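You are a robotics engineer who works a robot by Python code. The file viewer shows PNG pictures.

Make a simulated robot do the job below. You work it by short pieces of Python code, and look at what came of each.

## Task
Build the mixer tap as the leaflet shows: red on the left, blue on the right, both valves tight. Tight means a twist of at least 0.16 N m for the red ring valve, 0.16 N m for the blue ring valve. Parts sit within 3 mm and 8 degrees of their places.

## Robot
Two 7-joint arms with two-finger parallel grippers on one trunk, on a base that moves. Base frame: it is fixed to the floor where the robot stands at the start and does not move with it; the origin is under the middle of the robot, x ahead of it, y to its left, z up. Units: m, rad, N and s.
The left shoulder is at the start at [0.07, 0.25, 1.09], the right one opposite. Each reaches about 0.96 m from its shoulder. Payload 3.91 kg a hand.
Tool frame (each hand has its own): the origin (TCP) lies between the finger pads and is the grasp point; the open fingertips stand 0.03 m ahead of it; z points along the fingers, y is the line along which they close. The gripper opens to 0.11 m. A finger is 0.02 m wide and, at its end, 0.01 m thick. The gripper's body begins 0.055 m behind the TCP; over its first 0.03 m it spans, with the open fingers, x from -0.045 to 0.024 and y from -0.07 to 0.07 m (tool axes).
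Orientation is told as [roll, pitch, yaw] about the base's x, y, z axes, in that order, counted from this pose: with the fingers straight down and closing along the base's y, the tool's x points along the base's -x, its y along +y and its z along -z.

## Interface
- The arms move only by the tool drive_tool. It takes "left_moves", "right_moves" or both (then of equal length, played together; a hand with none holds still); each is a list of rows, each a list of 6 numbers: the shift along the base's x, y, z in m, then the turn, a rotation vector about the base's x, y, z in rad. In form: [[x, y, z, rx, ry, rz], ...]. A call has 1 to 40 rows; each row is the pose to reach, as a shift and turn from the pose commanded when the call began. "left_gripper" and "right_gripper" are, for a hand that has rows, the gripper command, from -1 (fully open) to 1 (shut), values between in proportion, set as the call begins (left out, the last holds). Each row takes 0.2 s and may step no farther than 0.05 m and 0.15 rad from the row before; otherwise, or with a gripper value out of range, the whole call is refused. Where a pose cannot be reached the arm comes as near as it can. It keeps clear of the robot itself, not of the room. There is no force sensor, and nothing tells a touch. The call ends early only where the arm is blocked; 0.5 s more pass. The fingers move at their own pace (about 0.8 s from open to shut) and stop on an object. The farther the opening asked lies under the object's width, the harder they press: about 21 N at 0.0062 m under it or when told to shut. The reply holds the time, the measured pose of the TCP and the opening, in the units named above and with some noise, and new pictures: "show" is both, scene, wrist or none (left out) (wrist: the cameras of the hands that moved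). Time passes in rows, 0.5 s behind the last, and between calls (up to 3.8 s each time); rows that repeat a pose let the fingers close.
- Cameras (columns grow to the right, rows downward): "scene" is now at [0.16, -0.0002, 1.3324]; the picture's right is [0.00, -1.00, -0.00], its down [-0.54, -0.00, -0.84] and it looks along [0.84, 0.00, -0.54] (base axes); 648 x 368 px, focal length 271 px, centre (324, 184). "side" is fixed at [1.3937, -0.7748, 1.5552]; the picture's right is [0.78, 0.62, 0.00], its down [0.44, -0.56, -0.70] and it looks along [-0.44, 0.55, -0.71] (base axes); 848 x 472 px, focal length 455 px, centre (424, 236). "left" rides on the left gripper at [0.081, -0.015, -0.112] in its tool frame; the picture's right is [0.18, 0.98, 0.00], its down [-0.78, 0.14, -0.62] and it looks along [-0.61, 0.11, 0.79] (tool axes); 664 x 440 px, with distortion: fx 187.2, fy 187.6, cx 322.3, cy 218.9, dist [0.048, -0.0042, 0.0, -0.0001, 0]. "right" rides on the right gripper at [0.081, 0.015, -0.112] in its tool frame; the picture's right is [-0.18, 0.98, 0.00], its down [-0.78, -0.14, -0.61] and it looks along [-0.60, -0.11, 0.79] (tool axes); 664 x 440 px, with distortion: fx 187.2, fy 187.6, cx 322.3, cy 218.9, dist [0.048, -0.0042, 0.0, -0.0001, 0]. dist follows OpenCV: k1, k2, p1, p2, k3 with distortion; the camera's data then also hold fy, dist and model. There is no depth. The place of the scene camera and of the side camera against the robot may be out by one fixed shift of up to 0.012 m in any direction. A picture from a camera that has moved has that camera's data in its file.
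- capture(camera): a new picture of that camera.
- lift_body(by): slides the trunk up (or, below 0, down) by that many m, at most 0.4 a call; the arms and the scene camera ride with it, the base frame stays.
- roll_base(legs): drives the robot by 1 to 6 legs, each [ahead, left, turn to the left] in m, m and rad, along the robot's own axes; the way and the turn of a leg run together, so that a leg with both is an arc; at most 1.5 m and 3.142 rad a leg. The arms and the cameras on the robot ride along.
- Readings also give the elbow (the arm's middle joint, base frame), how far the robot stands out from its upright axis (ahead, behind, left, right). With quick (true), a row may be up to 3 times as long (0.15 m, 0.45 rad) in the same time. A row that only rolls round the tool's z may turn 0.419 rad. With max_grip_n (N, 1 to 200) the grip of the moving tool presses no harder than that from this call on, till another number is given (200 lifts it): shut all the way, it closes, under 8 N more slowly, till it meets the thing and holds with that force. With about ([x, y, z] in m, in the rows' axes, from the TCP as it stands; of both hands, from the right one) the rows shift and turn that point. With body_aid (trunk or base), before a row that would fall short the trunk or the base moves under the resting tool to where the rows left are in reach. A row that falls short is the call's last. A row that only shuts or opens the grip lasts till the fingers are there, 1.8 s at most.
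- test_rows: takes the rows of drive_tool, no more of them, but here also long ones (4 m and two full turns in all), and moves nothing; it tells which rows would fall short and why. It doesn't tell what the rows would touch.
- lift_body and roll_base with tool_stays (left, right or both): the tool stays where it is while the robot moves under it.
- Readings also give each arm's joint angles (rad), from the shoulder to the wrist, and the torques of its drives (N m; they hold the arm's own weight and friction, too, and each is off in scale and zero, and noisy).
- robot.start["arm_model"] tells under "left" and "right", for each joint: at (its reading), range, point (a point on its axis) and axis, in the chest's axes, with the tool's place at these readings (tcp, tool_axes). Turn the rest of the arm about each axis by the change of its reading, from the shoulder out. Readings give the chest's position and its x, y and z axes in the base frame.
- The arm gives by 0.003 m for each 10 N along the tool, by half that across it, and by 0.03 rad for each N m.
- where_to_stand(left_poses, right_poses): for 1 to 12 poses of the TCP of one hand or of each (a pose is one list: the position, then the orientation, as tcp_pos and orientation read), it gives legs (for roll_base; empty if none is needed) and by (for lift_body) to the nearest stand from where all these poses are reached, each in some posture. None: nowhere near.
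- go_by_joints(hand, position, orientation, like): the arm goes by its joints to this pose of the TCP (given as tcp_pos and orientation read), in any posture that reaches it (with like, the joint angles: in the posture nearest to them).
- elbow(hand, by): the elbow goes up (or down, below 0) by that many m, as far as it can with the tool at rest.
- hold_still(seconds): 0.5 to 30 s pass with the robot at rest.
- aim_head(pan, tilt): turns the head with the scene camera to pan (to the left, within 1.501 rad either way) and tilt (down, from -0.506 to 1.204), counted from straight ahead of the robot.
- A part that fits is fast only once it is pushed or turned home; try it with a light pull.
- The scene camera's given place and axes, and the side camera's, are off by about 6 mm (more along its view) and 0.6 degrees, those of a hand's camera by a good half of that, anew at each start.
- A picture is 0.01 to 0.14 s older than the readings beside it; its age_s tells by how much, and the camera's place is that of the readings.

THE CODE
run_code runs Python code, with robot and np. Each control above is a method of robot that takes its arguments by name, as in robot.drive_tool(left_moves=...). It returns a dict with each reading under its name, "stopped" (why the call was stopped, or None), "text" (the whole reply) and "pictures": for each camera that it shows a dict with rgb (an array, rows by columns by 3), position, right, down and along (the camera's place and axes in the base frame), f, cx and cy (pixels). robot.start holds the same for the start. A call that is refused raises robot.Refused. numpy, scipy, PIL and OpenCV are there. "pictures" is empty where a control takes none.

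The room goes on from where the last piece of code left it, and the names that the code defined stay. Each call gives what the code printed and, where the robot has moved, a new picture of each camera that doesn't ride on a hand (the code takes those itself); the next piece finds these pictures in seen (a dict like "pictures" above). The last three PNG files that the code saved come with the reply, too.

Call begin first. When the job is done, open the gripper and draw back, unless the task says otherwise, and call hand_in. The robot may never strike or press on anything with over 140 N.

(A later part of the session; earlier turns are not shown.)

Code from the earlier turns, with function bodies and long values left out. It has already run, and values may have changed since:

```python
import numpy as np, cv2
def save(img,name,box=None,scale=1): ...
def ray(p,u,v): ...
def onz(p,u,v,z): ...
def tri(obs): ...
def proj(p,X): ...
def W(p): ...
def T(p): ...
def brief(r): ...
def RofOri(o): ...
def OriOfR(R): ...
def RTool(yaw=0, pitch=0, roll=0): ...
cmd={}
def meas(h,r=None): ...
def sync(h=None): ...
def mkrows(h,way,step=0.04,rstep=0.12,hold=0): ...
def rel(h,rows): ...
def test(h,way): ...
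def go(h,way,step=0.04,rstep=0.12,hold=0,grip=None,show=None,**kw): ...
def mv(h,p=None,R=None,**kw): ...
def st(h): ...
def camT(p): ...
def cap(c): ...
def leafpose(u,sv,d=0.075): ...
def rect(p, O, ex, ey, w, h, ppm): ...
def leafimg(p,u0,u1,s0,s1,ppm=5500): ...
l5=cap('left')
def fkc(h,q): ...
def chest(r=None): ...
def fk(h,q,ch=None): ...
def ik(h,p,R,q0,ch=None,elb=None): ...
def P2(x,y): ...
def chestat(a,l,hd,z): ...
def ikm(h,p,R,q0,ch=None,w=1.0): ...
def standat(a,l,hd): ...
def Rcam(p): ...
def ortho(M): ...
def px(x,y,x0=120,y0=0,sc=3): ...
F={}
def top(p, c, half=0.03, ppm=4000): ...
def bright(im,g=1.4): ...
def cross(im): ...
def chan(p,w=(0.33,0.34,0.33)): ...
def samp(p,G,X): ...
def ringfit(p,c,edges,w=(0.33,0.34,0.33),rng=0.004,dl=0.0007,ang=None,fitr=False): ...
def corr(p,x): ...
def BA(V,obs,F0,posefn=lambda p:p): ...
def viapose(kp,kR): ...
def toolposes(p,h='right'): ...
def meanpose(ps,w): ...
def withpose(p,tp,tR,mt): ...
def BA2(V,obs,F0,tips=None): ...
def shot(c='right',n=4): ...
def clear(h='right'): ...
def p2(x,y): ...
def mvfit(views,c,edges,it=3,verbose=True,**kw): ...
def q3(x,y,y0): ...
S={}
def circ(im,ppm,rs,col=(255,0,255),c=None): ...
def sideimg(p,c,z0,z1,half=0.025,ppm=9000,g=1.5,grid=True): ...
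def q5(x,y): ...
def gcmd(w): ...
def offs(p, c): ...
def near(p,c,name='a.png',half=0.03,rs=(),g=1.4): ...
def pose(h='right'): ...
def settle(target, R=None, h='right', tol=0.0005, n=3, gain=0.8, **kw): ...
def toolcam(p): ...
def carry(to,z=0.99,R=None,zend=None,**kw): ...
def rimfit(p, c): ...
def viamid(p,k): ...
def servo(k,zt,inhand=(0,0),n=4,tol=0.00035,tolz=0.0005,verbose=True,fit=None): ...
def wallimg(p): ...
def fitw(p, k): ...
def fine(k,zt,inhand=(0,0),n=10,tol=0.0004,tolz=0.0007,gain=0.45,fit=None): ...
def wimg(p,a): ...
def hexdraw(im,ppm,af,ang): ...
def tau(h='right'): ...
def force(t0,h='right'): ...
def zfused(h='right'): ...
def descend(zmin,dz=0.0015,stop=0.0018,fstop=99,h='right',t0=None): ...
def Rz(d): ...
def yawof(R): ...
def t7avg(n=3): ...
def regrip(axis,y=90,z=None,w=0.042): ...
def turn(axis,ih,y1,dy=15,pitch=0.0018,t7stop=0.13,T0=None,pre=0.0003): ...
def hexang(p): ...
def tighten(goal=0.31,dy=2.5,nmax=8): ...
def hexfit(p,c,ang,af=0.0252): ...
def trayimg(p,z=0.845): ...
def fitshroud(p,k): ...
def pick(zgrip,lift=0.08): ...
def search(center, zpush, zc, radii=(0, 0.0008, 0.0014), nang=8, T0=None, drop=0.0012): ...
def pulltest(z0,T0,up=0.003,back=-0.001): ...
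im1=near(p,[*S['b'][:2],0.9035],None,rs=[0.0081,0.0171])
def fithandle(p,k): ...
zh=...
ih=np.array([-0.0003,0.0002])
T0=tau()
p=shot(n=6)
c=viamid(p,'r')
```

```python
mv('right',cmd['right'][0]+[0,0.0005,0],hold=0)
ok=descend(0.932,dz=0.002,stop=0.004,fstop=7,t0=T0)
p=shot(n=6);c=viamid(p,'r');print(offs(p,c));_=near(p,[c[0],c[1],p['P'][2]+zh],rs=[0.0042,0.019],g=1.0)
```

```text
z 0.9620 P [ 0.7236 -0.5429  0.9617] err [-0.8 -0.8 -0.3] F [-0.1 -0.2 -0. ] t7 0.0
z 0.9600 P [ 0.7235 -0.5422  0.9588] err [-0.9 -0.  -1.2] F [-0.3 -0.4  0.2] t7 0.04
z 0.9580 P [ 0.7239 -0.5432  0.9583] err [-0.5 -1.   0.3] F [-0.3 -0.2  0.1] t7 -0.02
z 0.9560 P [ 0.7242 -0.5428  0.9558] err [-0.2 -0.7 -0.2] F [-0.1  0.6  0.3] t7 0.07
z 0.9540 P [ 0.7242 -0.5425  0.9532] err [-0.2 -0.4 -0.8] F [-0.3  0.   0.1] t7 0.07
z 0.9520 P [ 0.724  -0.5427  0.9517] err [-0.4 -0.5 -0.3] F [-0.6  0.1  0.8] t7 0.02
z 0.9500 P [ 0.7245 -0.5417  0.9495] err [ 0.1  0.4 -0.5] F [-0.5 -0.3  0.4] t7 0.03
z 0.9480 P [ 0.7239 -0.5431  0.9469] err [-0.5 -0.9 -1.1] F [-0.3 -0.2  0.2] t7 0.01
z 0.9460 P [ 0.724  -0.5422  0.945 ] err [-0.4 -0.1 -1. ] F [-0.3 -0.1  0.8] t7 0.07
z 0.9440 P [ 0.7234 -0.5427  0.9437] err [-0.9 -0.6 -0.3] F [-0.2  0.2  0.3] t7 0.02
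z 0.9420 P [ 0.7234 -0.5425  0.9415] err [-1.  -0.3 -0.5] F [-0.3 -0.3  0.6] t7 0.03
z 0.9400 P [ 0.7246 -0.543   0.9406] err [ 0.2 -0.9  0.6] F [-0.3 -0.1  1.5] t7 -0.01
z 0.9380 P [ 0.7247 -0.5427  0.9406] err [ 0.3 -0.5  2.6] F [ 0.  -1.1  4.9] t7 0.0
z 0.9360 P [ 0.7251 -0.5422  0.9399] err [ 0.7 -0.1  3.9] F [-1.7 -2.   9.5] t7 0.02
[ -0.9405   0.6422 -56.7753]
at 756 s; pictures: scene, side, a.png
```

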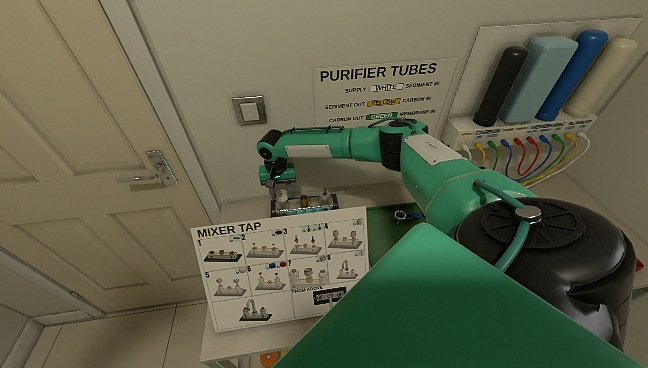

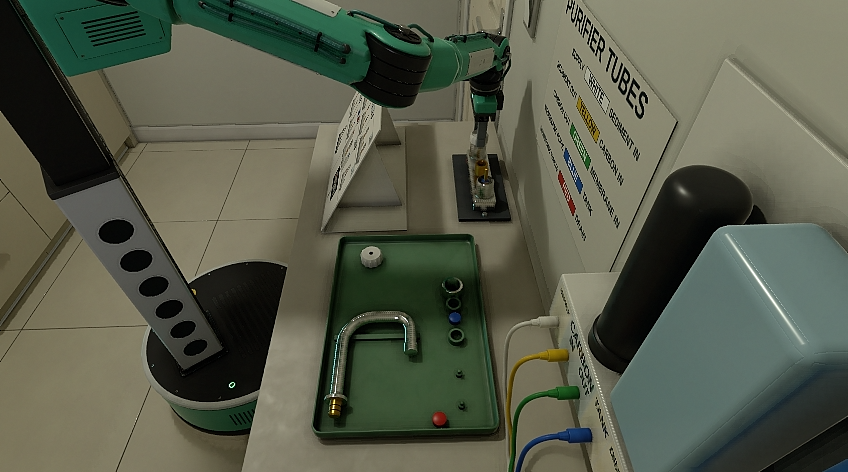

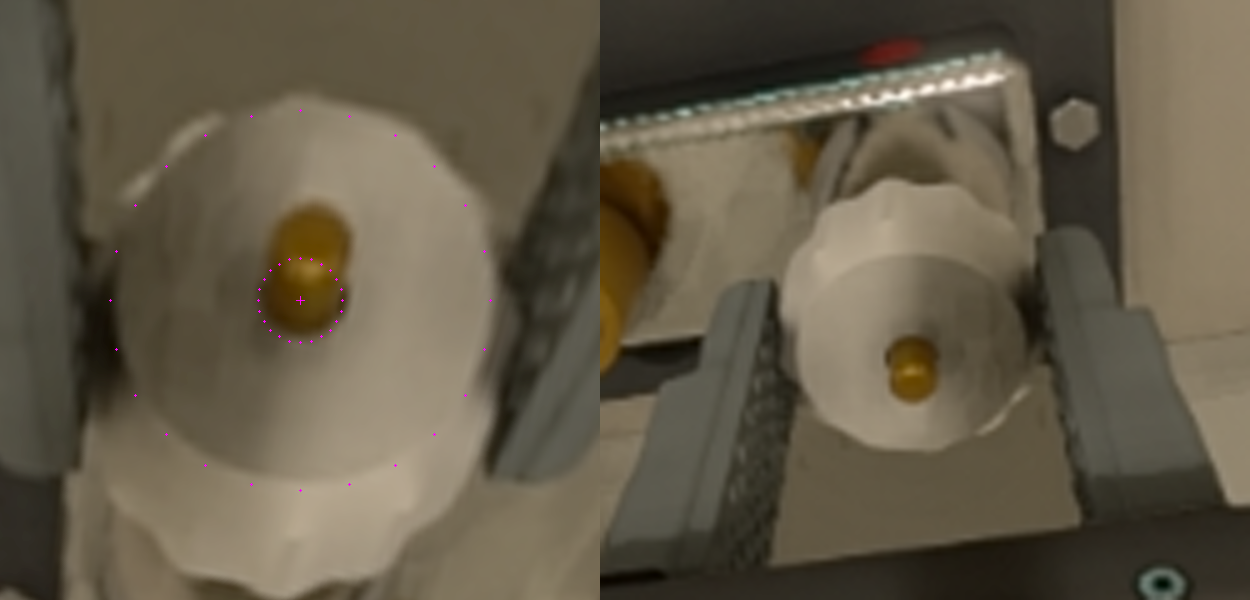

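```python
pulltest(0.9404,T0,back=-0.003)
mv('right',[*cmd['right'][0][:2],0.940],hold=1)
mv('right',grip=gcmd(0.056),hold=4)
mv('right',cmd['right'][0]+[0,0,0.055],step=0.016,hold=1)
p=shot(n=4);im1=near(p,[*S['r'][:2],0.928],None,rs=[0.0042,0.019],g=1.0)
go('right',[([0.665,-0.80,1.0],None),([0.56,-0.90,1.0],RTool(45)),([0.48,-0.875,0.96],RTool(60))],hold=2,grip=gcmd(0.058));st('right');print(clear())
p=shot(n=4);c=fithandle(p,F['h1']);print(c,fithandle.sc,offs(p,c))
save(np.vstack([im1,near(p,c,None,rs=[0.0039,0.02],g=0.9)]),'a.png')
```

```text
cmd 0.9404 [ 0.7242 -0.5429  0.9406] [-0.5  0.   1.6]
cmd 0.9434 [ 0.724  -0.5433  0.9432] [ 0.2  0.1 -0.3]
cmd 0.9374 [ 0.724  -0.5422  0.9405] [-2.1 -2.7  7. ]
right t 765.7 p [ 0.4796 -0.8754  0.9605] err [-0.4237 -0.4007  0.5   ] rpy [ 0.11  0.   60.28] w 0.0582 
   q [0.688, 1.691, -1.52, 2.145, 1.124, -0.841, 0.185] tau [4.1, 15.93, 6.18, 0.57, 0.09, 0.05, -0.03] elb [ 0.3677 -1.126   1.4025] chz 1.3809
0.13344078506452373
[ 0.4683 -0.8524  0.8477] 0.4942425624415326 [ -11.1555   23.2824 -112.9987]
at 766 s; pictures: scene, side, a.png
```

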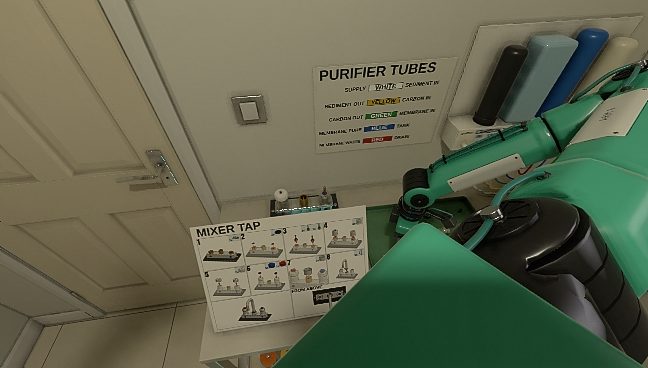

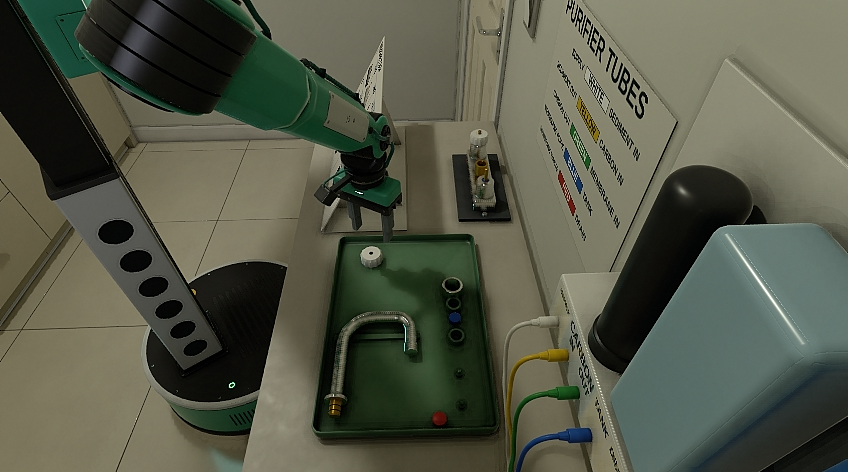

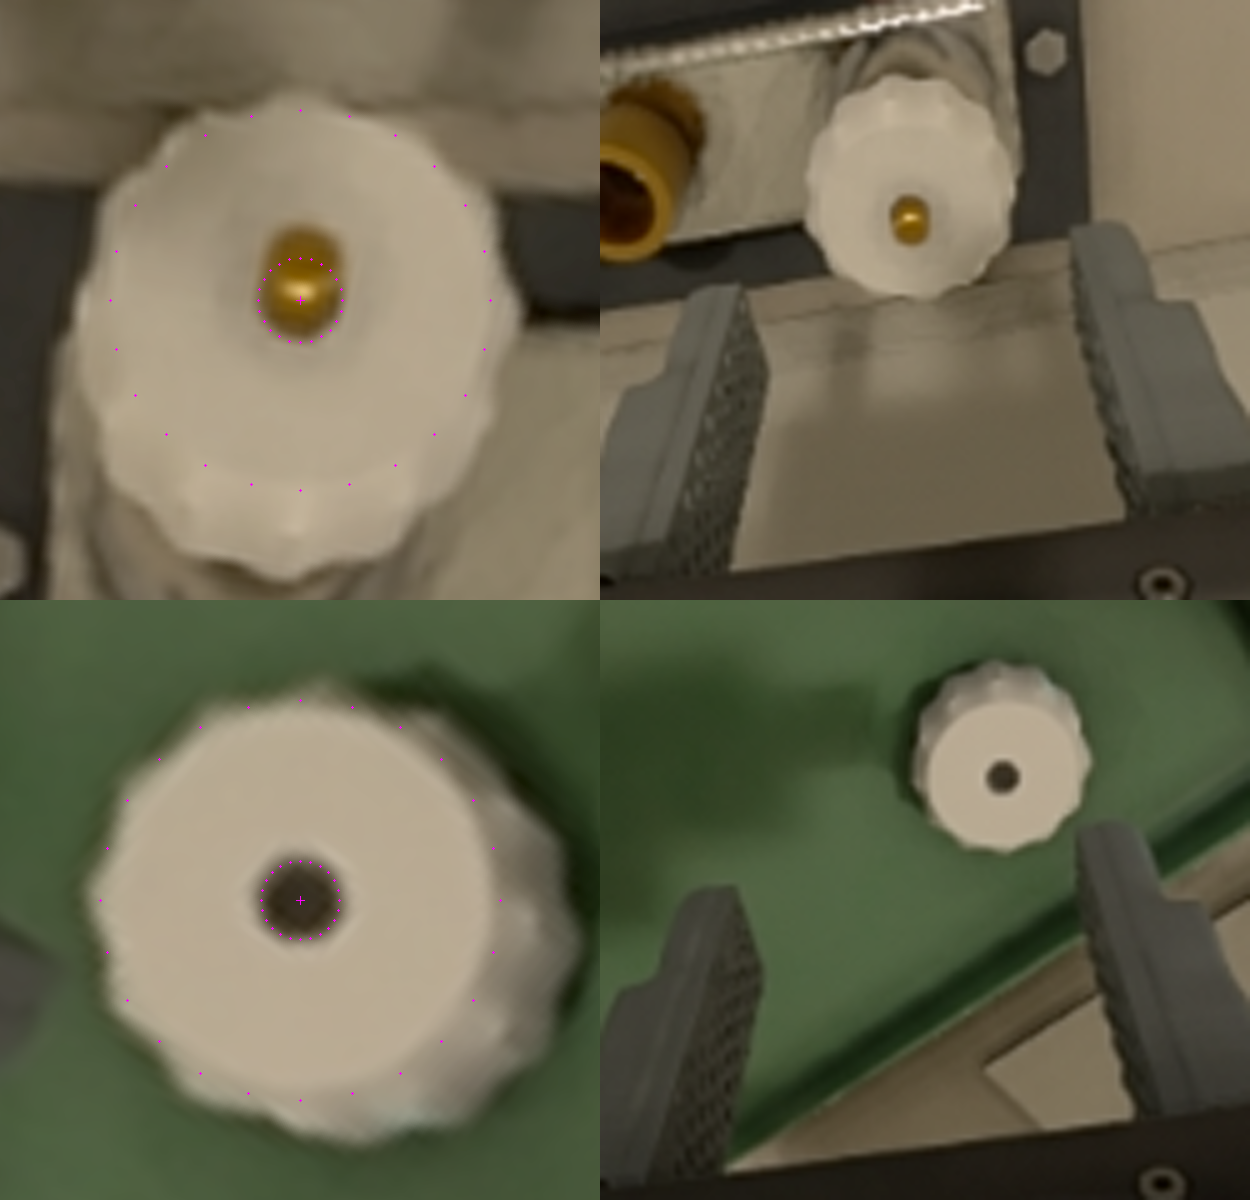

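```python
go('right',[([c[0],c[1],0.94],RTool(57)),([c[0],c[1],0.89],None)],grip=gcmd(0.056),hold=2,step=0.015);print(clear())
p,c=servo(c,0.885,fit=fithandle,n=1,tol=0.0005,tolz=0.002);print(fithandle.sc)
if fithandle.sc>0.2:
    mv('right',cmd['right'][0]+[0,0,0.860-p['P'][2]],step=0.008,hold=2)
    p,c=servo(c,0.860,fit=fithandle,n=1,tol=0.0008,tolz=0.001);print(fithandle.sc)
if fithandle.sc>0.2:
    pg,p=pick(0.860,0.06);zh=0.8477-pg['P'][2];tc=toolcam(p);print(zh)
    for q in(pg,p):
        ci,scv,rr=ringfit(toolcam(q),[0,0,zh],[(0.0041,1)],rng=0.002,fitr=True);print('in hand',ci*1000,scv,rr)
    _=near(tc,ci,rs=[0.0041,0.019],g=1.0)
```

```text
0.09985509820557446
servo [-0.2338  0.2704 -4.4026] [ 0.4676 -0.853   0.8894] [ 0.4673 -0.8527  0.8477]
servo [-0.425  -0.3544 -1.0647] [ 0.468  -0.8522  0.8861] [ 0.4675 -0.8526  0.8477]
0.4019289522563832
servo [ 0.2742 -0.8557  0.8864] [ 0.4677 -0.8526  0.8591] [ 0.468  -0.8535  0.8477]
servo [-0.7661  0.1348 -0.1145] [ 0.4684 -0.8535  0.8601] [ 0.4676 -0.8534  0.8477]
0.4524965316931482
right t 774.8 p [ 0.4687 -0.8526  0.8615] err [0.3606 0.2884 1.0808] rpy [ 0.4   0.34 56.96] w 0.0438 
   q [0.648, 1.456, -1.644, 1.969, 0.932, -0.747, 0.414] tau [6.27, 15.78, 4.83, 1.72, -0.02, 0.18, 0.04] elb [ 0.4135 -1.0912  1.3331] chz 1.3849
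w 0.0438
-0.0132860786304968
in hand [ -0.1432   0.0831 -13.2861] 0.44243470505788207 [np.float64(0.00417595194411948)]
in hand [ -0.1267   0.1442 -13.2861] 0.47716899844186167 [np.float64(0.0041761108435713614)]
at 777 s; pictures: scene, side, a.png
```

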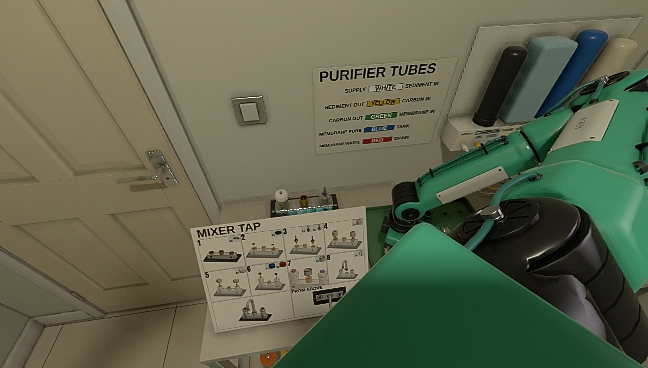

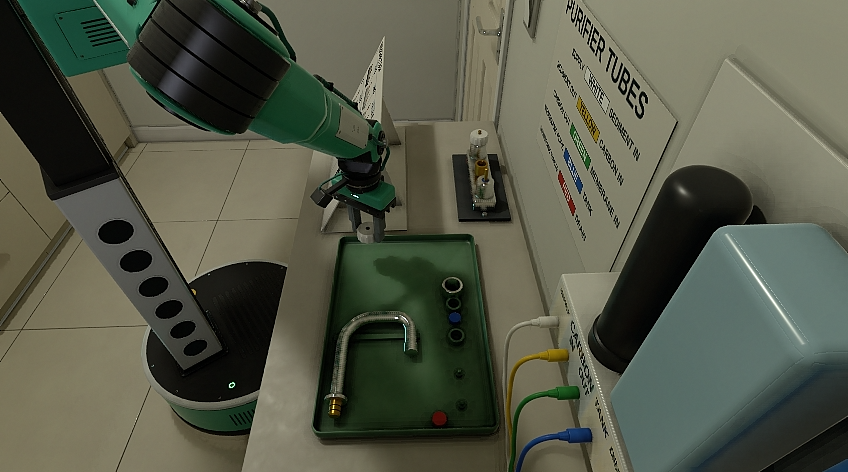

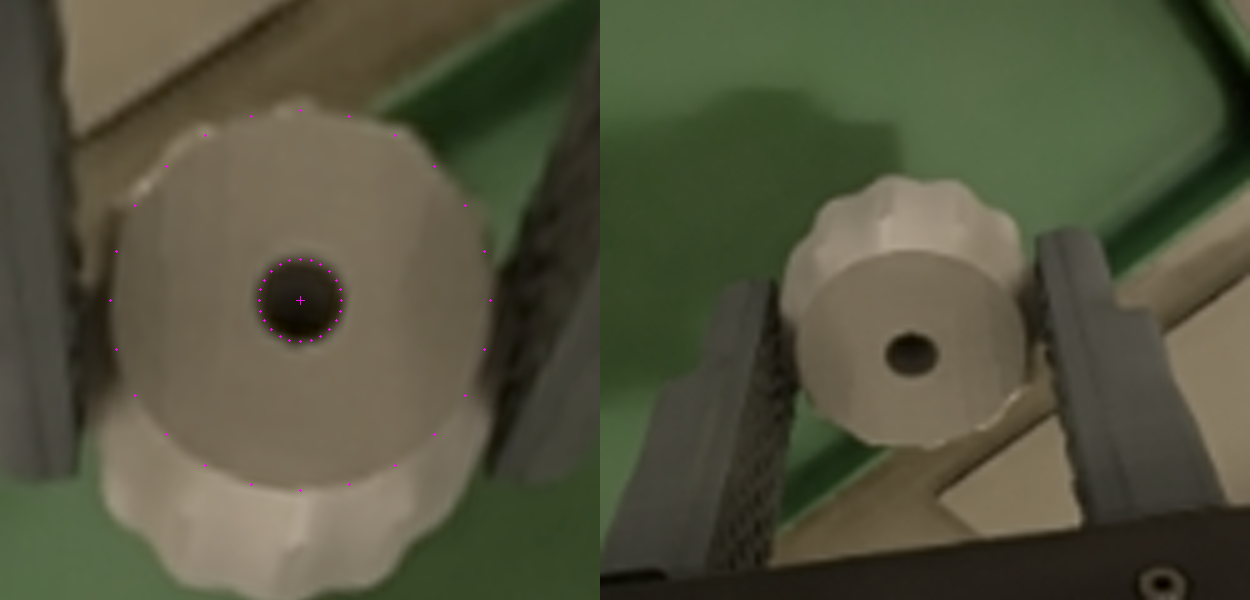

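```python
ih=np.array([-0.0002,0.0001])
go('right',[([0.56,-0.90,0.98],RTool(40)),([0.60,-0.88,1.0],RTool(-1))])
carry(S['b'],z=1.0,R=RTool(-1),zend=0.986);st('right')
p,c=servo('b',0.980,ih,n=1,tol=0.0005,tolz=0.001)
p,c,ok=fine('b',0.977,ih,tol=0.0004,tolz=0.001)
T0=tau()
ok=descend(0.968,dz=0.002,stop=0.002,fstop=3,t0=T0)
if not ok:
    zc=zfused()[2];print('contact',zc)
    ok=search(S['b'][:2]-ih,zc-0.0022,zc,radii=(0,0.0008),T0=T0)
if ok: descend(0.933,dz=0.0025,stop=0.004,fstop=7,t0=T0)
p=shot(n=6);c=viamid(p,'b');print(offs(p,c));_=near(p,[c[0],c[1],p['P'][2]+zh],rs=[0.0042,0.019],g=1.0)
```

```text
right t 781.7 p [ 0.72   -0.6908  0.9857] err [-1.4973  1.2779 -0.3   ] rpy [ 0.17  0.11 -0.56] w 0.0438 
   q [1.049, 1.098, -1.363, 1.45, 1.37, -1.283, 0.972] tau [18.07, 9.28, 9.24, -0.24, 0.16, 0.21, -0.02] elb [ 0.4975 -0.974   1.2876] chz 1.3823
servo [ 1.3543 -0.3675 -5.9296] [ 0.7202 -0.6917  0.9859] [ 0.7214 -0.692   0.882 ]
servo [ 0.3065  0.3125 -0.4078] [ 0.7216 -0.6925  0.9804] [ 0.7217 -0.6921  0.882 ]
fine [ 0.31  0.31 -3.41]; fine [-1.44  0.16 -0.83]; fine [-0.4  -0.4  -0.08]; fine [-0.    0.14 -0.26]; 
z 0.9750 P [ 0.7211 -0.6922  0.975 ] err [-0.9  0.2 -0. ] F [-0.4 -0.   0.4] t7 0.02
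z 0.9730 P [ 0.7215 -0.692   0.972 ] err [-0.5  0.3 -1.1] F [-0.3 -0.1  0.5] t7 0.02
z 0.9710 P [ 0.722  -0.6917  0.9703] err [ 0.1  0.7 -0.8] F [-0.3  0.3  0.2] t7 0.02
z 0.9690 P [ 0.7221 -0.6924  0.9687] err [ 0.2 -0.  -0.3] F [-0.2  0.2 -0.4] t7 0.06
z 0.9680 P [ 0.7222 -0.6927  0.9674] err [ 0.2 -0.3 -0.6] F [-0.6  0.2  0.5] t7 0.03
z 0.9655 P [ 0.7217 -0.6922  0.9655] err [-0.2  0.1  0. ] F [-0.5  1.1 -0.4] t7 0.01
z 0.9630 P [ 0.7218 -0.6935  0.9635] err [-0.1 -1.2  0.5] F [-1.   1.6  1.1] t7 0.01
z 0.9605 P [ 0.7218 -0.6921  0.9614] err [-0.2  0.3  0.9] F [-0.8  2.3  1. ] t7 0.01
z 0.9580 P [ 0.7215 -0.6928  0.9584] err [-0.4 -0.5  0.4] F [-0.9  2.7  1.5] t7 0.01
z 0.9555 P [ 0.7209 -0.6937  0.9551] err [-1.1 -1.3 -0.4] F [-0.7  1.5  0.4] t7 0.04
z 0.9530 P [ 0.7215 -0.6932  0.9526] err [-0.4 -0.8 -0.4] F [ 0.5  0.8 -0.9] t7 0.0
z 0.9505 P [ 0.7217 -0.6936  0.9508] err [-0.2 -1.2  0.3] F [-1.   1.6  1. ] t7 0.03
z 0.9480 P [ 0.7219 -0.6934  0.9482] err [-0.  -1.   0.2] F [-0.8  0.5  0.7] t7 0.04
z 0.9455 P [ 0.7211 -0.6921  0.9451] err [-0.8  0.2 -0.4] F [-0.5  0.2  0.8] t7 0.04
z 0.9430 P [ 0.7214 -0.6931  0.9422] err [-0.5 -0.7 -0.8] F [-0.5  0.3  0.6] t7 0.06
z 0.9405 P [ 0.7207 -0.6924  0.9403] err [-1.2 -0.  -0.2] F [-0.1  0.1 -0.8] t7 -0.01
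z 0.9380 P [ 0.721  -0.6923  0.9402] err [-0.9  0.1  2.2] F [-0.4 -0.3  4.6] t7 0.0
z 0.9355 P [ 0.721  -0.6923  0.9402] err [-0.9  0.1  4.7] F [-1.3 -0.7 11.1] t7 0.04
[ -1.1497   0.1606 -56.8804]
at 795 s; pictures: scene, side, a.png
```

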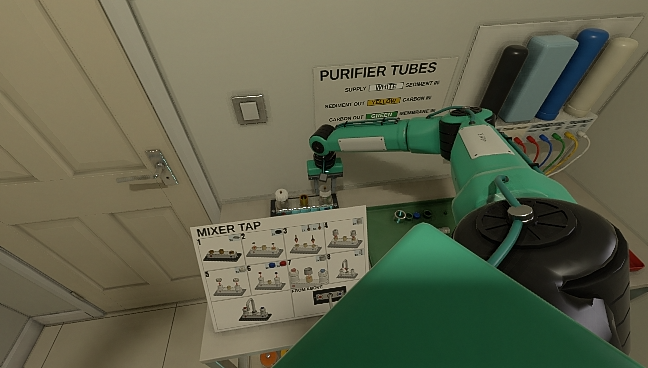

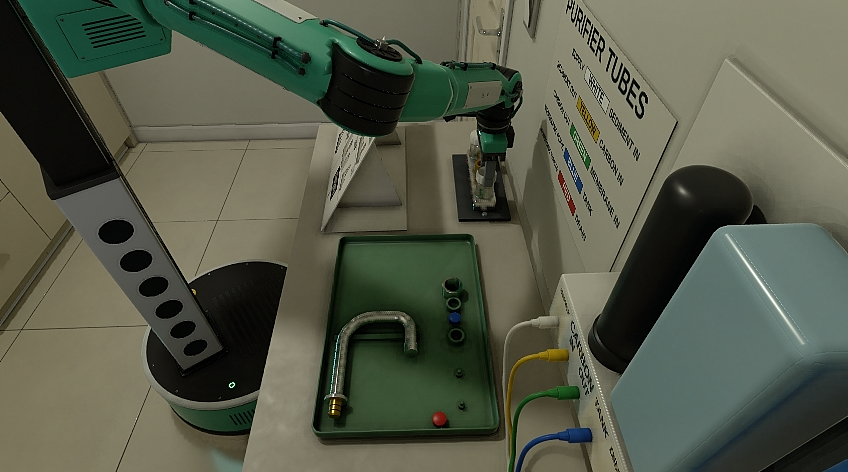

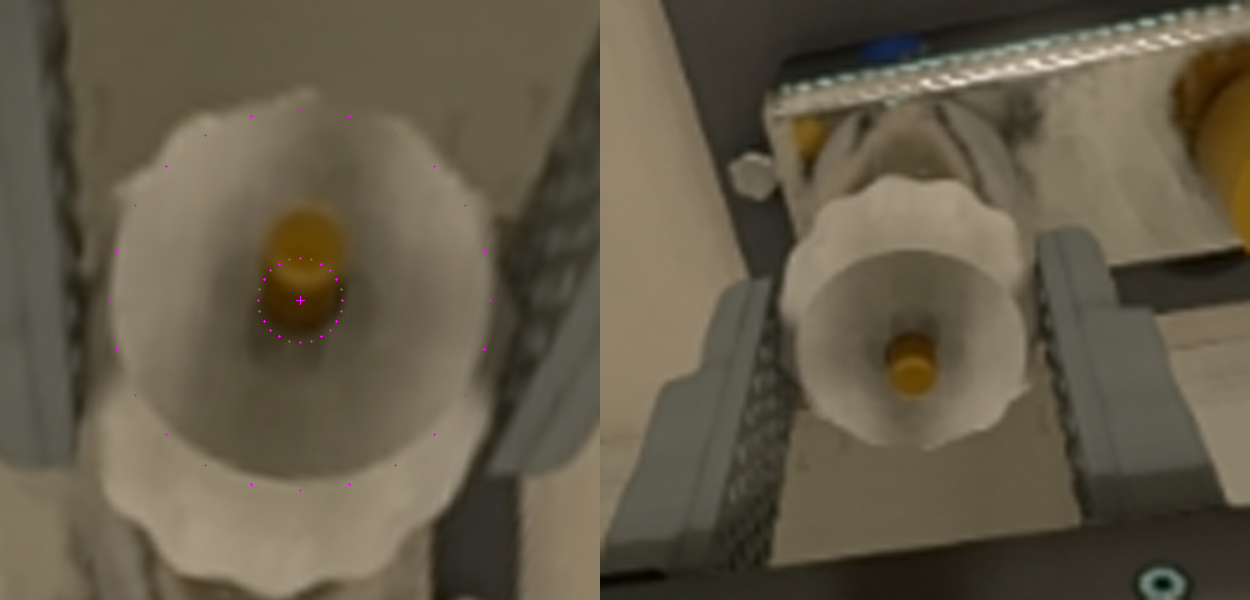

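```python
mv('right',[*cmd['right'][0][:2],0.940],hold=1)
mv('right',grip=gcmd(0.056),hold=4)
mv('right',cmd['right'][0]+[0,0,0.055],step=0.016,hold=1)
p=shot(n=4);im1=near(p,[*S['b'][:2],0.928],None,rs=[0.0042,0.019],g=1.0)
go('right',[([0.665,-0.80,1.0],None),([0.58,-1.0,1.0],RTool(-45)),([0.585,-1.19,0.97],RTool(-90)),([0.5895,-1.196,0.92],None)],hold=2,grip=gcmd(0.036));st('right')
def fitcap(col):
    w=(1,-1,0) if col=='r' else (-1,0,1)
    def f(p,k):
        # far half of the top face is a clean silhouette; the flanks too
        d=np.asarray(k[:2])-p['position'][:2];a0=np.degrees(np.arctan2(d[1],d[0]))
        q=dict(p);q['rgb']=np.clip(np.asarray(p['rgb'],float)@np.array(w)+30,0,None)[...,None]*np.ones(3)
        c,scv,_=ringfit(q,np.array([k[0],k[1],k[2] if len(k)>2 else 0.8345]),[(0.011,-1)],rng=0.0028,ang=a0+np.arange(-95,96,5));f.sc=scv;return c
    return f
fr,fb=fitcap('r'),fitcap('b')
F['rc'][2]=F['bc'][2]=0.8342
p=shot(n=4);c=fr(p,F['rc']);print(c,fr.sc,offs(p,c))
save(np.vstack([im1,near(p,c,None,rs=[0.011],half=0.04)]),'a.png')
```

```text
right t 803.2 p [ 0.5895 -1.1964  0.918 ] err [ 0.0313 -0.4266 -2.    ] rpy [  0.11   0.34 -89.95] w 0.036 
   q [0.838, 1.695, -1.915, 1.223, 2.25, -0.649, 1.337] tau [0.58, 20.02, 4.15, -5.01, -0.03, 0.26, 0.06] elb [ 0.3614 -1.1313  1.3993] chz 1.3811
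[ 0.5894 -1.1953  0.8342] 0.2715593122483452 [ -0.5855   1.4026 -84.7237]
at 803 s; pictures: scene, side, a.png
```

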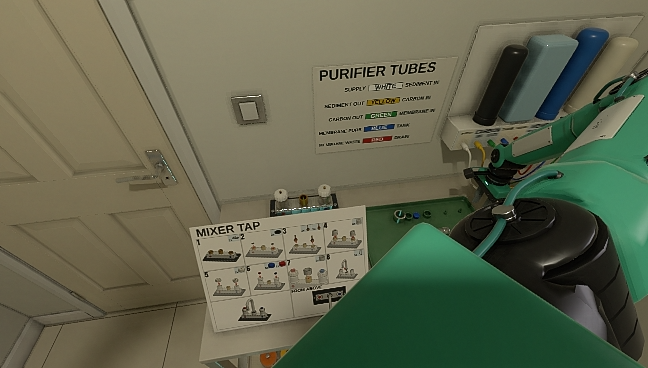

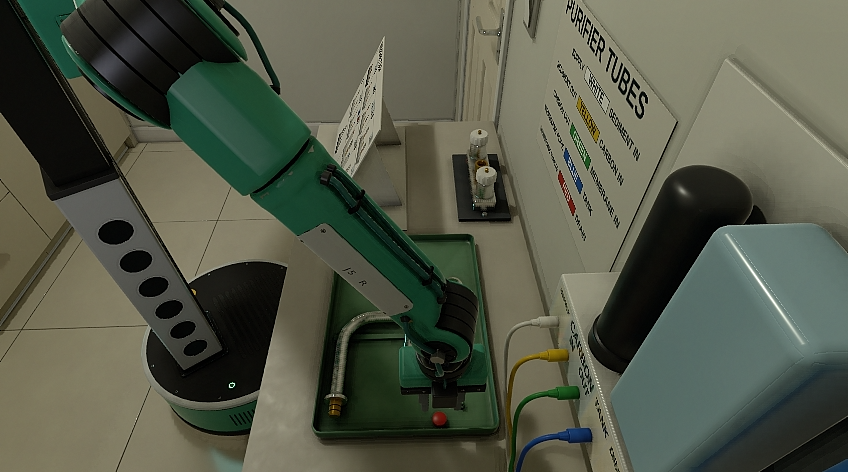

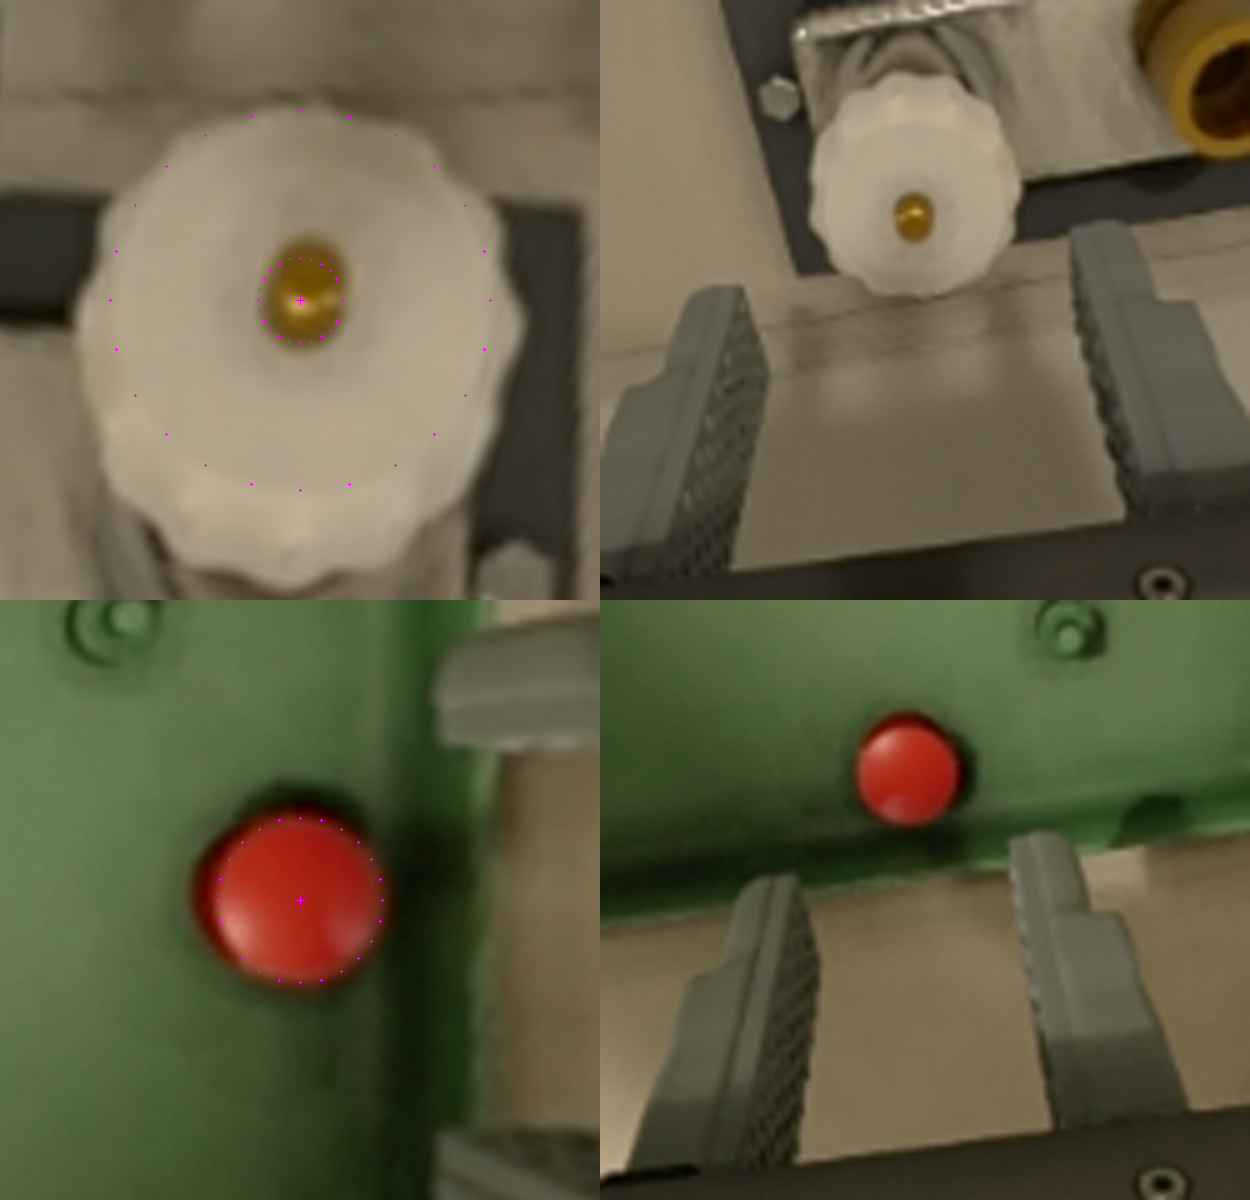

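```python
def fitcap(col,R_=0.0114):
    w=(1,-1,0) if col=='r' else (-1,0,1)
    def f(p,k):
        d=np.asarray(k[:2])-p['position'][:2];a0=np.degrees(np.arctan2(d[1],d[0]))
        q=dict(p);q['rgb']=np.clip(np.asarray(p['rgb'],float)@np.array(w)+120,0,None)[...,None]*np.ones(3)
        c,scv,_=ringfit(q,np.array([k[0],k[1],k[2]]),[(R_,-1)],rng=0.0028,ang=a0+np.arange(-95,96,5));f.sc=scv;return c
    return f
fr,fb=fitcap('r'),fitcap('b')
p,c=servo(c,0.875,fit=fr,n=2,tol=0.0005,tolz=0.001);print(fr.sc)
if fr.sc>0.1:
    mv('right',cmd['right'][0]+[0,0,0.8565-p['P'][2]],step=0.006,hold=2,grip=gcmd(0.032))
    p,c=servo(c,0.8562,fit=fr,n=2,tol=0.0007,tolz=0.0007);print(fr.sc)
_=near(p,c,rs=[0.011])
```

```text
servo [ -0.3943   2.1489 -43.9237] [ 0.59   -1.1967  0.9189] [ 0.5896 -1.1945  0.8342]
servo [ 0.8641 -1.0183 -1.1128] [ 0.5882 -1.1945  0.8761] [ 0.5891 -1.1955  0.8342]
servo [-0.1366 -0.6851  0.5732] [ 0.5902 -1.1949  0.8744] [ 0.5901 -1.1956  0.8342]
0.09688273653641256
at 807 s; pictures: scene, side, a.png
```

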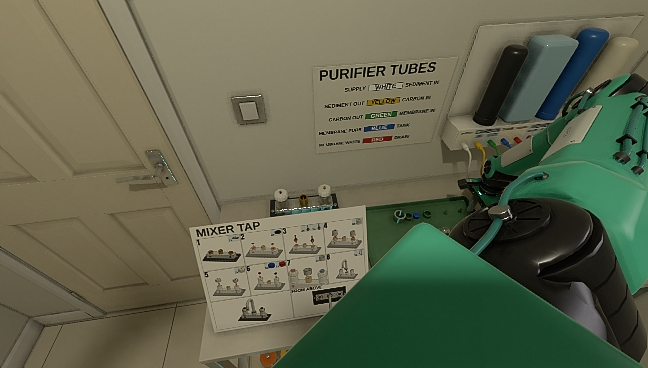

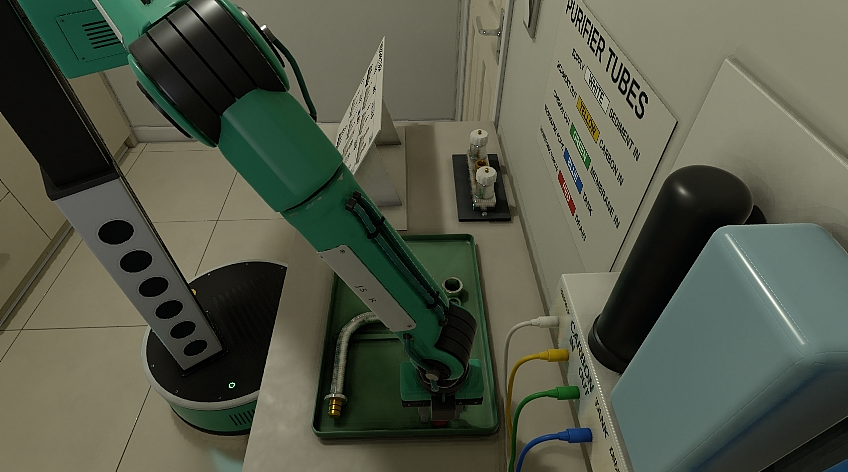

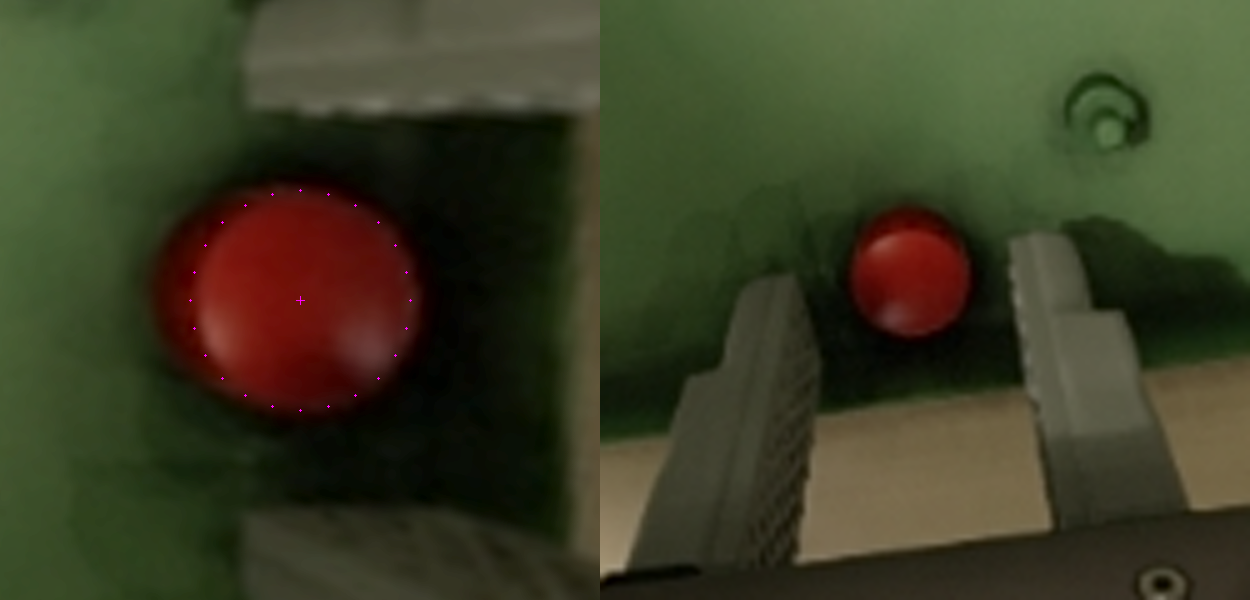

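```python
mv('right',cmd['right'][0]+[0,-0.0012,0.8565-p['P'][2]],step=0.006,hold=2,grip=gcmd(0.032));st('right')
p=shot(n=4);c=fr(p,c);print(offs(p,c),fr.sc)
if fr.sc>0.05 and np.abs(offs(p,c)[:2]).max()<2:
    pg,p=pick(0.8565,0.08);zh=0.8342-pg['P'][2];tc=toolcam(p);print(zh)
    save(np.vstack([near(toolcam(pg),[0,0,zh],None,rs=[0.011]),near(tc,[0,0,zh],None,rs=[0.011])]),'a.png')
```

```text
right t 808.0 p [ 0.59   -1.1963  0.8564] err [ 0.1199 -0.0783 -0.6367] rpy [  0.     0.34 -89.95] w 0.0319 
   q [0.761, 1.538, -2.011, 1.079, 2.519, -0.559, 1.168] tau [2.12, 20.68, 2.44, -5.74, 0.11, 0.09, 0.01] elb [ 0.3943 -1.109   1.3511] chz 1.3811
[  0.4369   1.2266 -22.4326] 0.06778776052924283
right t 811.4 p [ 0.5901 -1.1965  0.856 ] err [ 0.207  -0.2842 -1.0367] rpy [  0.11   0.34 -89.95] w 0.0209 
   q [0.757, 1.538, -2.011, 1.077, 2.522, -0.559, 1.164] tau [2.5, 21.41, 2.38, -5.19, 0.01, 0.22, 0.05] elb [ 0.3972 -1.1063  1.3541] chz 1.3811
w 0.0209
-0.022140780337285282
at 814 s; pictures: scene, side, a.png
```

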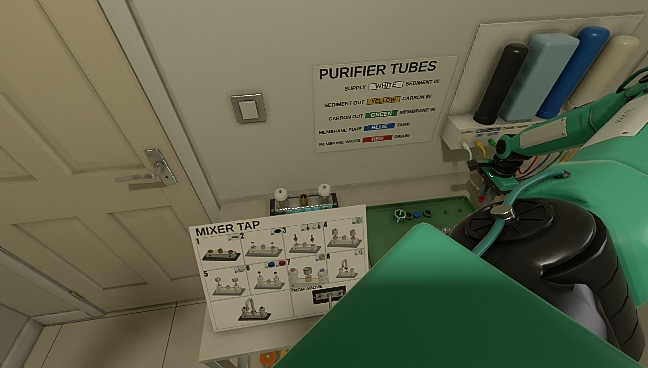

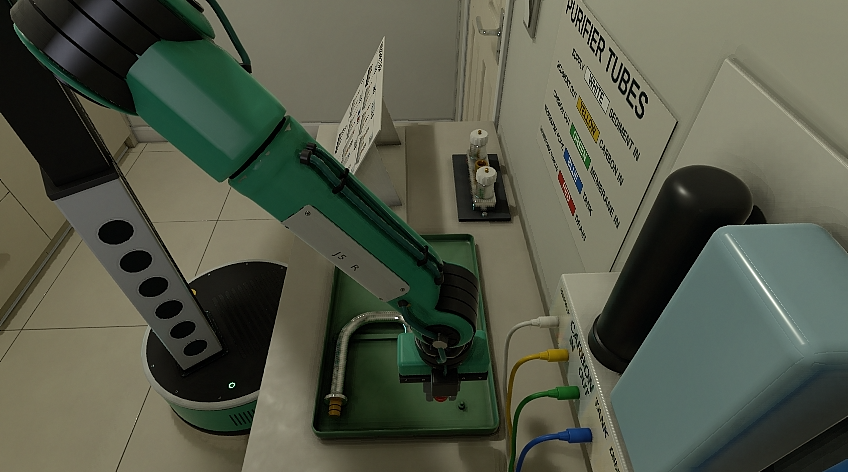

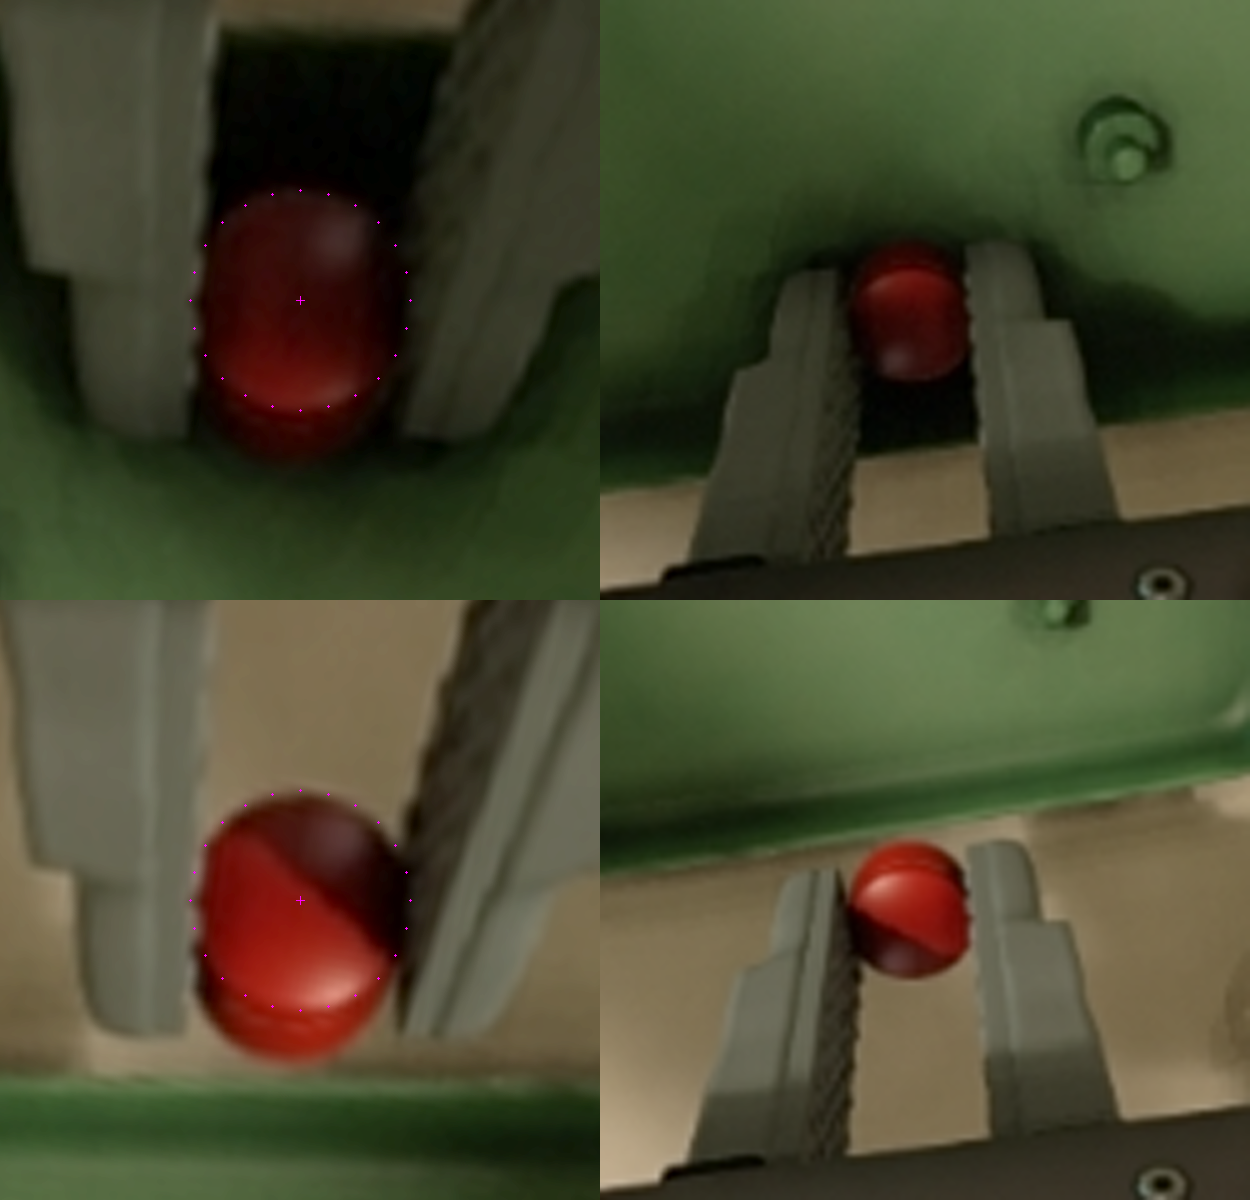

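```python
ih=np.array([-0.0002,0.0002])
go('right',[([0.585,-1.18,0.99],None),([0.60,-0.98,1.0],RTool(-30)),([0.665,-0.80,1.0],RTool(0))])
carry(S['r'],z=1.0,R=RTool(0),zend=0.982);st('right')
p,c=servo('r',0.976,ih,n=1,tol=0.0005,tolz=0.001)
p,c,ok=fine('r',0.973,ih,tol=0.0004,tolz=0.001)
T0=tau()
ok=descend(0.957,dz=0.0012,stop=0.0025,fstop=4.5,t0=T0)
p=shot(n=6);c=viamid(p,'r');print(offs(p,c));_=near(p,[c[0],c[1],p['P'][2]+zh],rs=[0.011],g=1.1)
```

```text
right t 820.2 p [ 0.7217 -0.543   0.9806] err [-2.0067 -0.6416 -1.4   ] rpy [0.17 0.11 0.18] w 0.0209 
   q [1.087, 0.778, -1.3, 1.267, 1.269, -1.393, 1.072] tau [23.54, 6.34, 8.87, 0.66, 0.12, 0.21, -0.03] elb [ 0.5273 -0.8567  1.2461] chz 1.3796
servo [ 1.7182  0.1201 -5.2866] [ 0.7225 -0.5426  0.9813] [ 0.724  -0.5422  0.882 ]
servo [ 0.0173 -0.0287 -0.5217] [ 0.7236 -0.5421  0.9765] [ 0.7234 -0.542   0.882 ]
fine [ 0.02 -0.05 -3.52]; fine [-0.2   1.02 -0.88]; fine [-1.07  0.2  -0.72]; fine [-0.3   0.06  0.22]; 
z 0.9719 P [ 0.7246 -0.5423  0.972 ] err [-0.1 -0.6  0.1] F [-0.4 -0.2  0.4] t7 0.02
z 0.9707 P [ 0.7237 -0.5427  0.9695] err [-1.  -0.9 -1.2] F [-0.2 -0.2  0.2] t7 0.0
z 0.9695 P [ 0.7237 -0.5425  0.9696] err [-1.  -0.7  0.1] F [ 0.4  0.1 -0.5] t7 0.01
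z 0.9683 P [ 0.7245 -0.5429  0.968 ] err [-0.2 -1.2 -0.3] F [-0.3 -0.1  0.3] t7 0.02
z 0.9671 P [ 0.7246 -0.5431  0.9657] err [-0.1 -1.3 -1.5] F [-0.3 -0.1  0.3] t7 0.06
z 0.9659 P [ 0.7246 -0.542   0.9649] err [-0.  -0.3 -1. ] F [-0.3 -0.1  0.3] t7 -0.01
z 0.9647 P [ 0.7246 -0.542   0.9651] err [-0.  -0.3  0.3] F [ 0.3  0.  -0.1] t7 0.03
z 0.9635 P [ 0.7247 -0.5416  0.9641] err [0.1 0.2 0.6] F [ 0.3  0.8 -1.1] t7 0.06
z 0.9623 P [ 0.7251 -0.5423  0.9621] err [ 0.4 -0.5 -0.3] F [0.1 0.2 0.1] t7 0.05
z 0.9611 P [ 0.7245 -0.5422  0.9617] err [-0.2 -0.5  0.6] F [-0.1  0.1  0.1] t7 0.02
z 0.9599 P [ 0.7238 -0.5423  0.9597] err [-0.8 -0.5 -0.2] F [-0.   0.1  0.3] t7 0.05
z 0.9587 P [ 0.7238 -0.542   0.9597] err [-0.8 -0.2  0.9] F [ 0.2 -0.6  2.5] t7 -0.03
z 0.9575 P [ 0.7238 -0.542   0.9596] err [-0.8 -0.3  2.1] F [ 0.3 -0.2  4.1] t7 0.02
z 0.9570 P [ 0.7238 -0.542   0.9596] err [-0.8 -0.3  2.6] F [ 0.  -0.4  6.2] t7 0.02
[ -1.4429   0.3481 -76.8878]
at 831 s; pictures: scene, side, a.png
```

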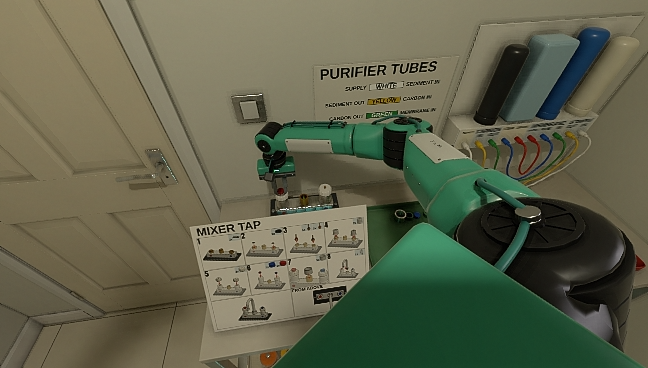

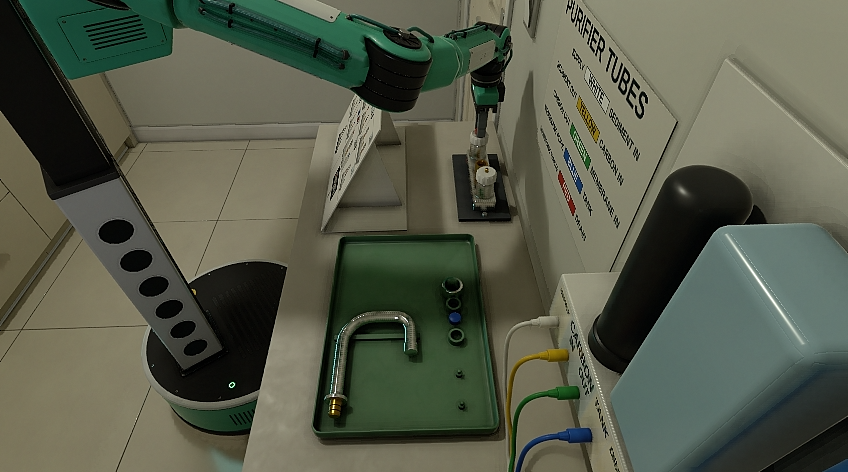

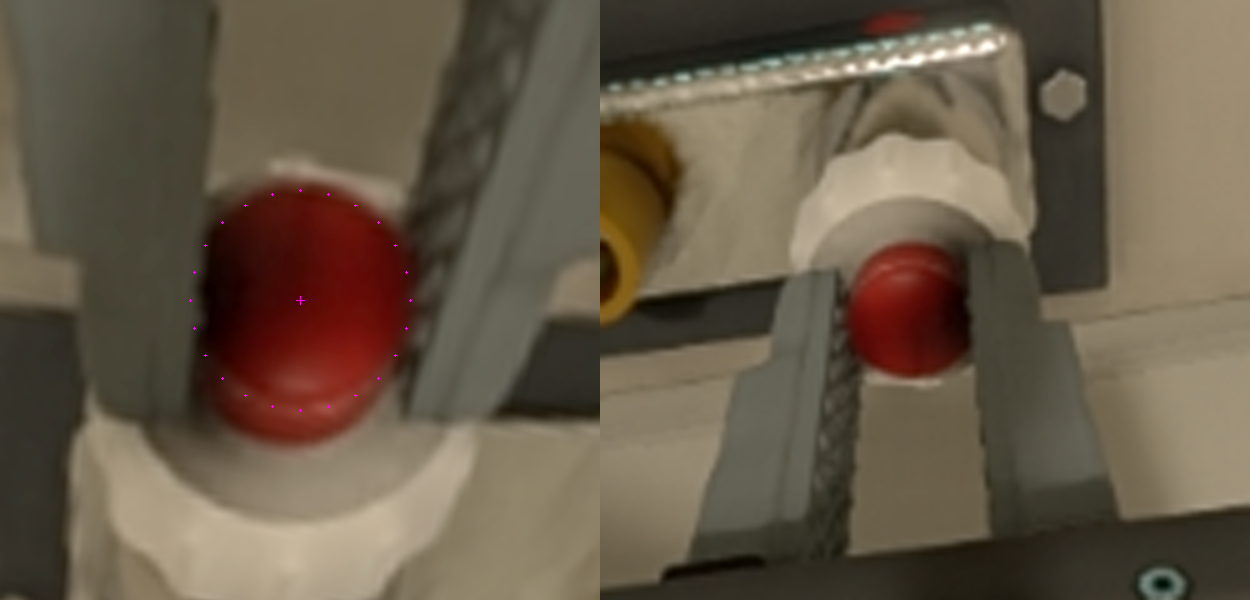

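```python
pulltest(0.9596,T0,back=-0.004)
```

```text
cmd 0.9596 [ 0.7239 -0.5421  0.9597] [0.2 0.4 0.4]
cmd 0.9626 [ 0.725  -0.5423  0.9626] [ 0.4  0.3 -0.5]
cmd 0.9556 [ 0.7246 -0.5413  0.9608] [-1.3 -2.7 10.2]
at 833 s; pictures: scene, side
```

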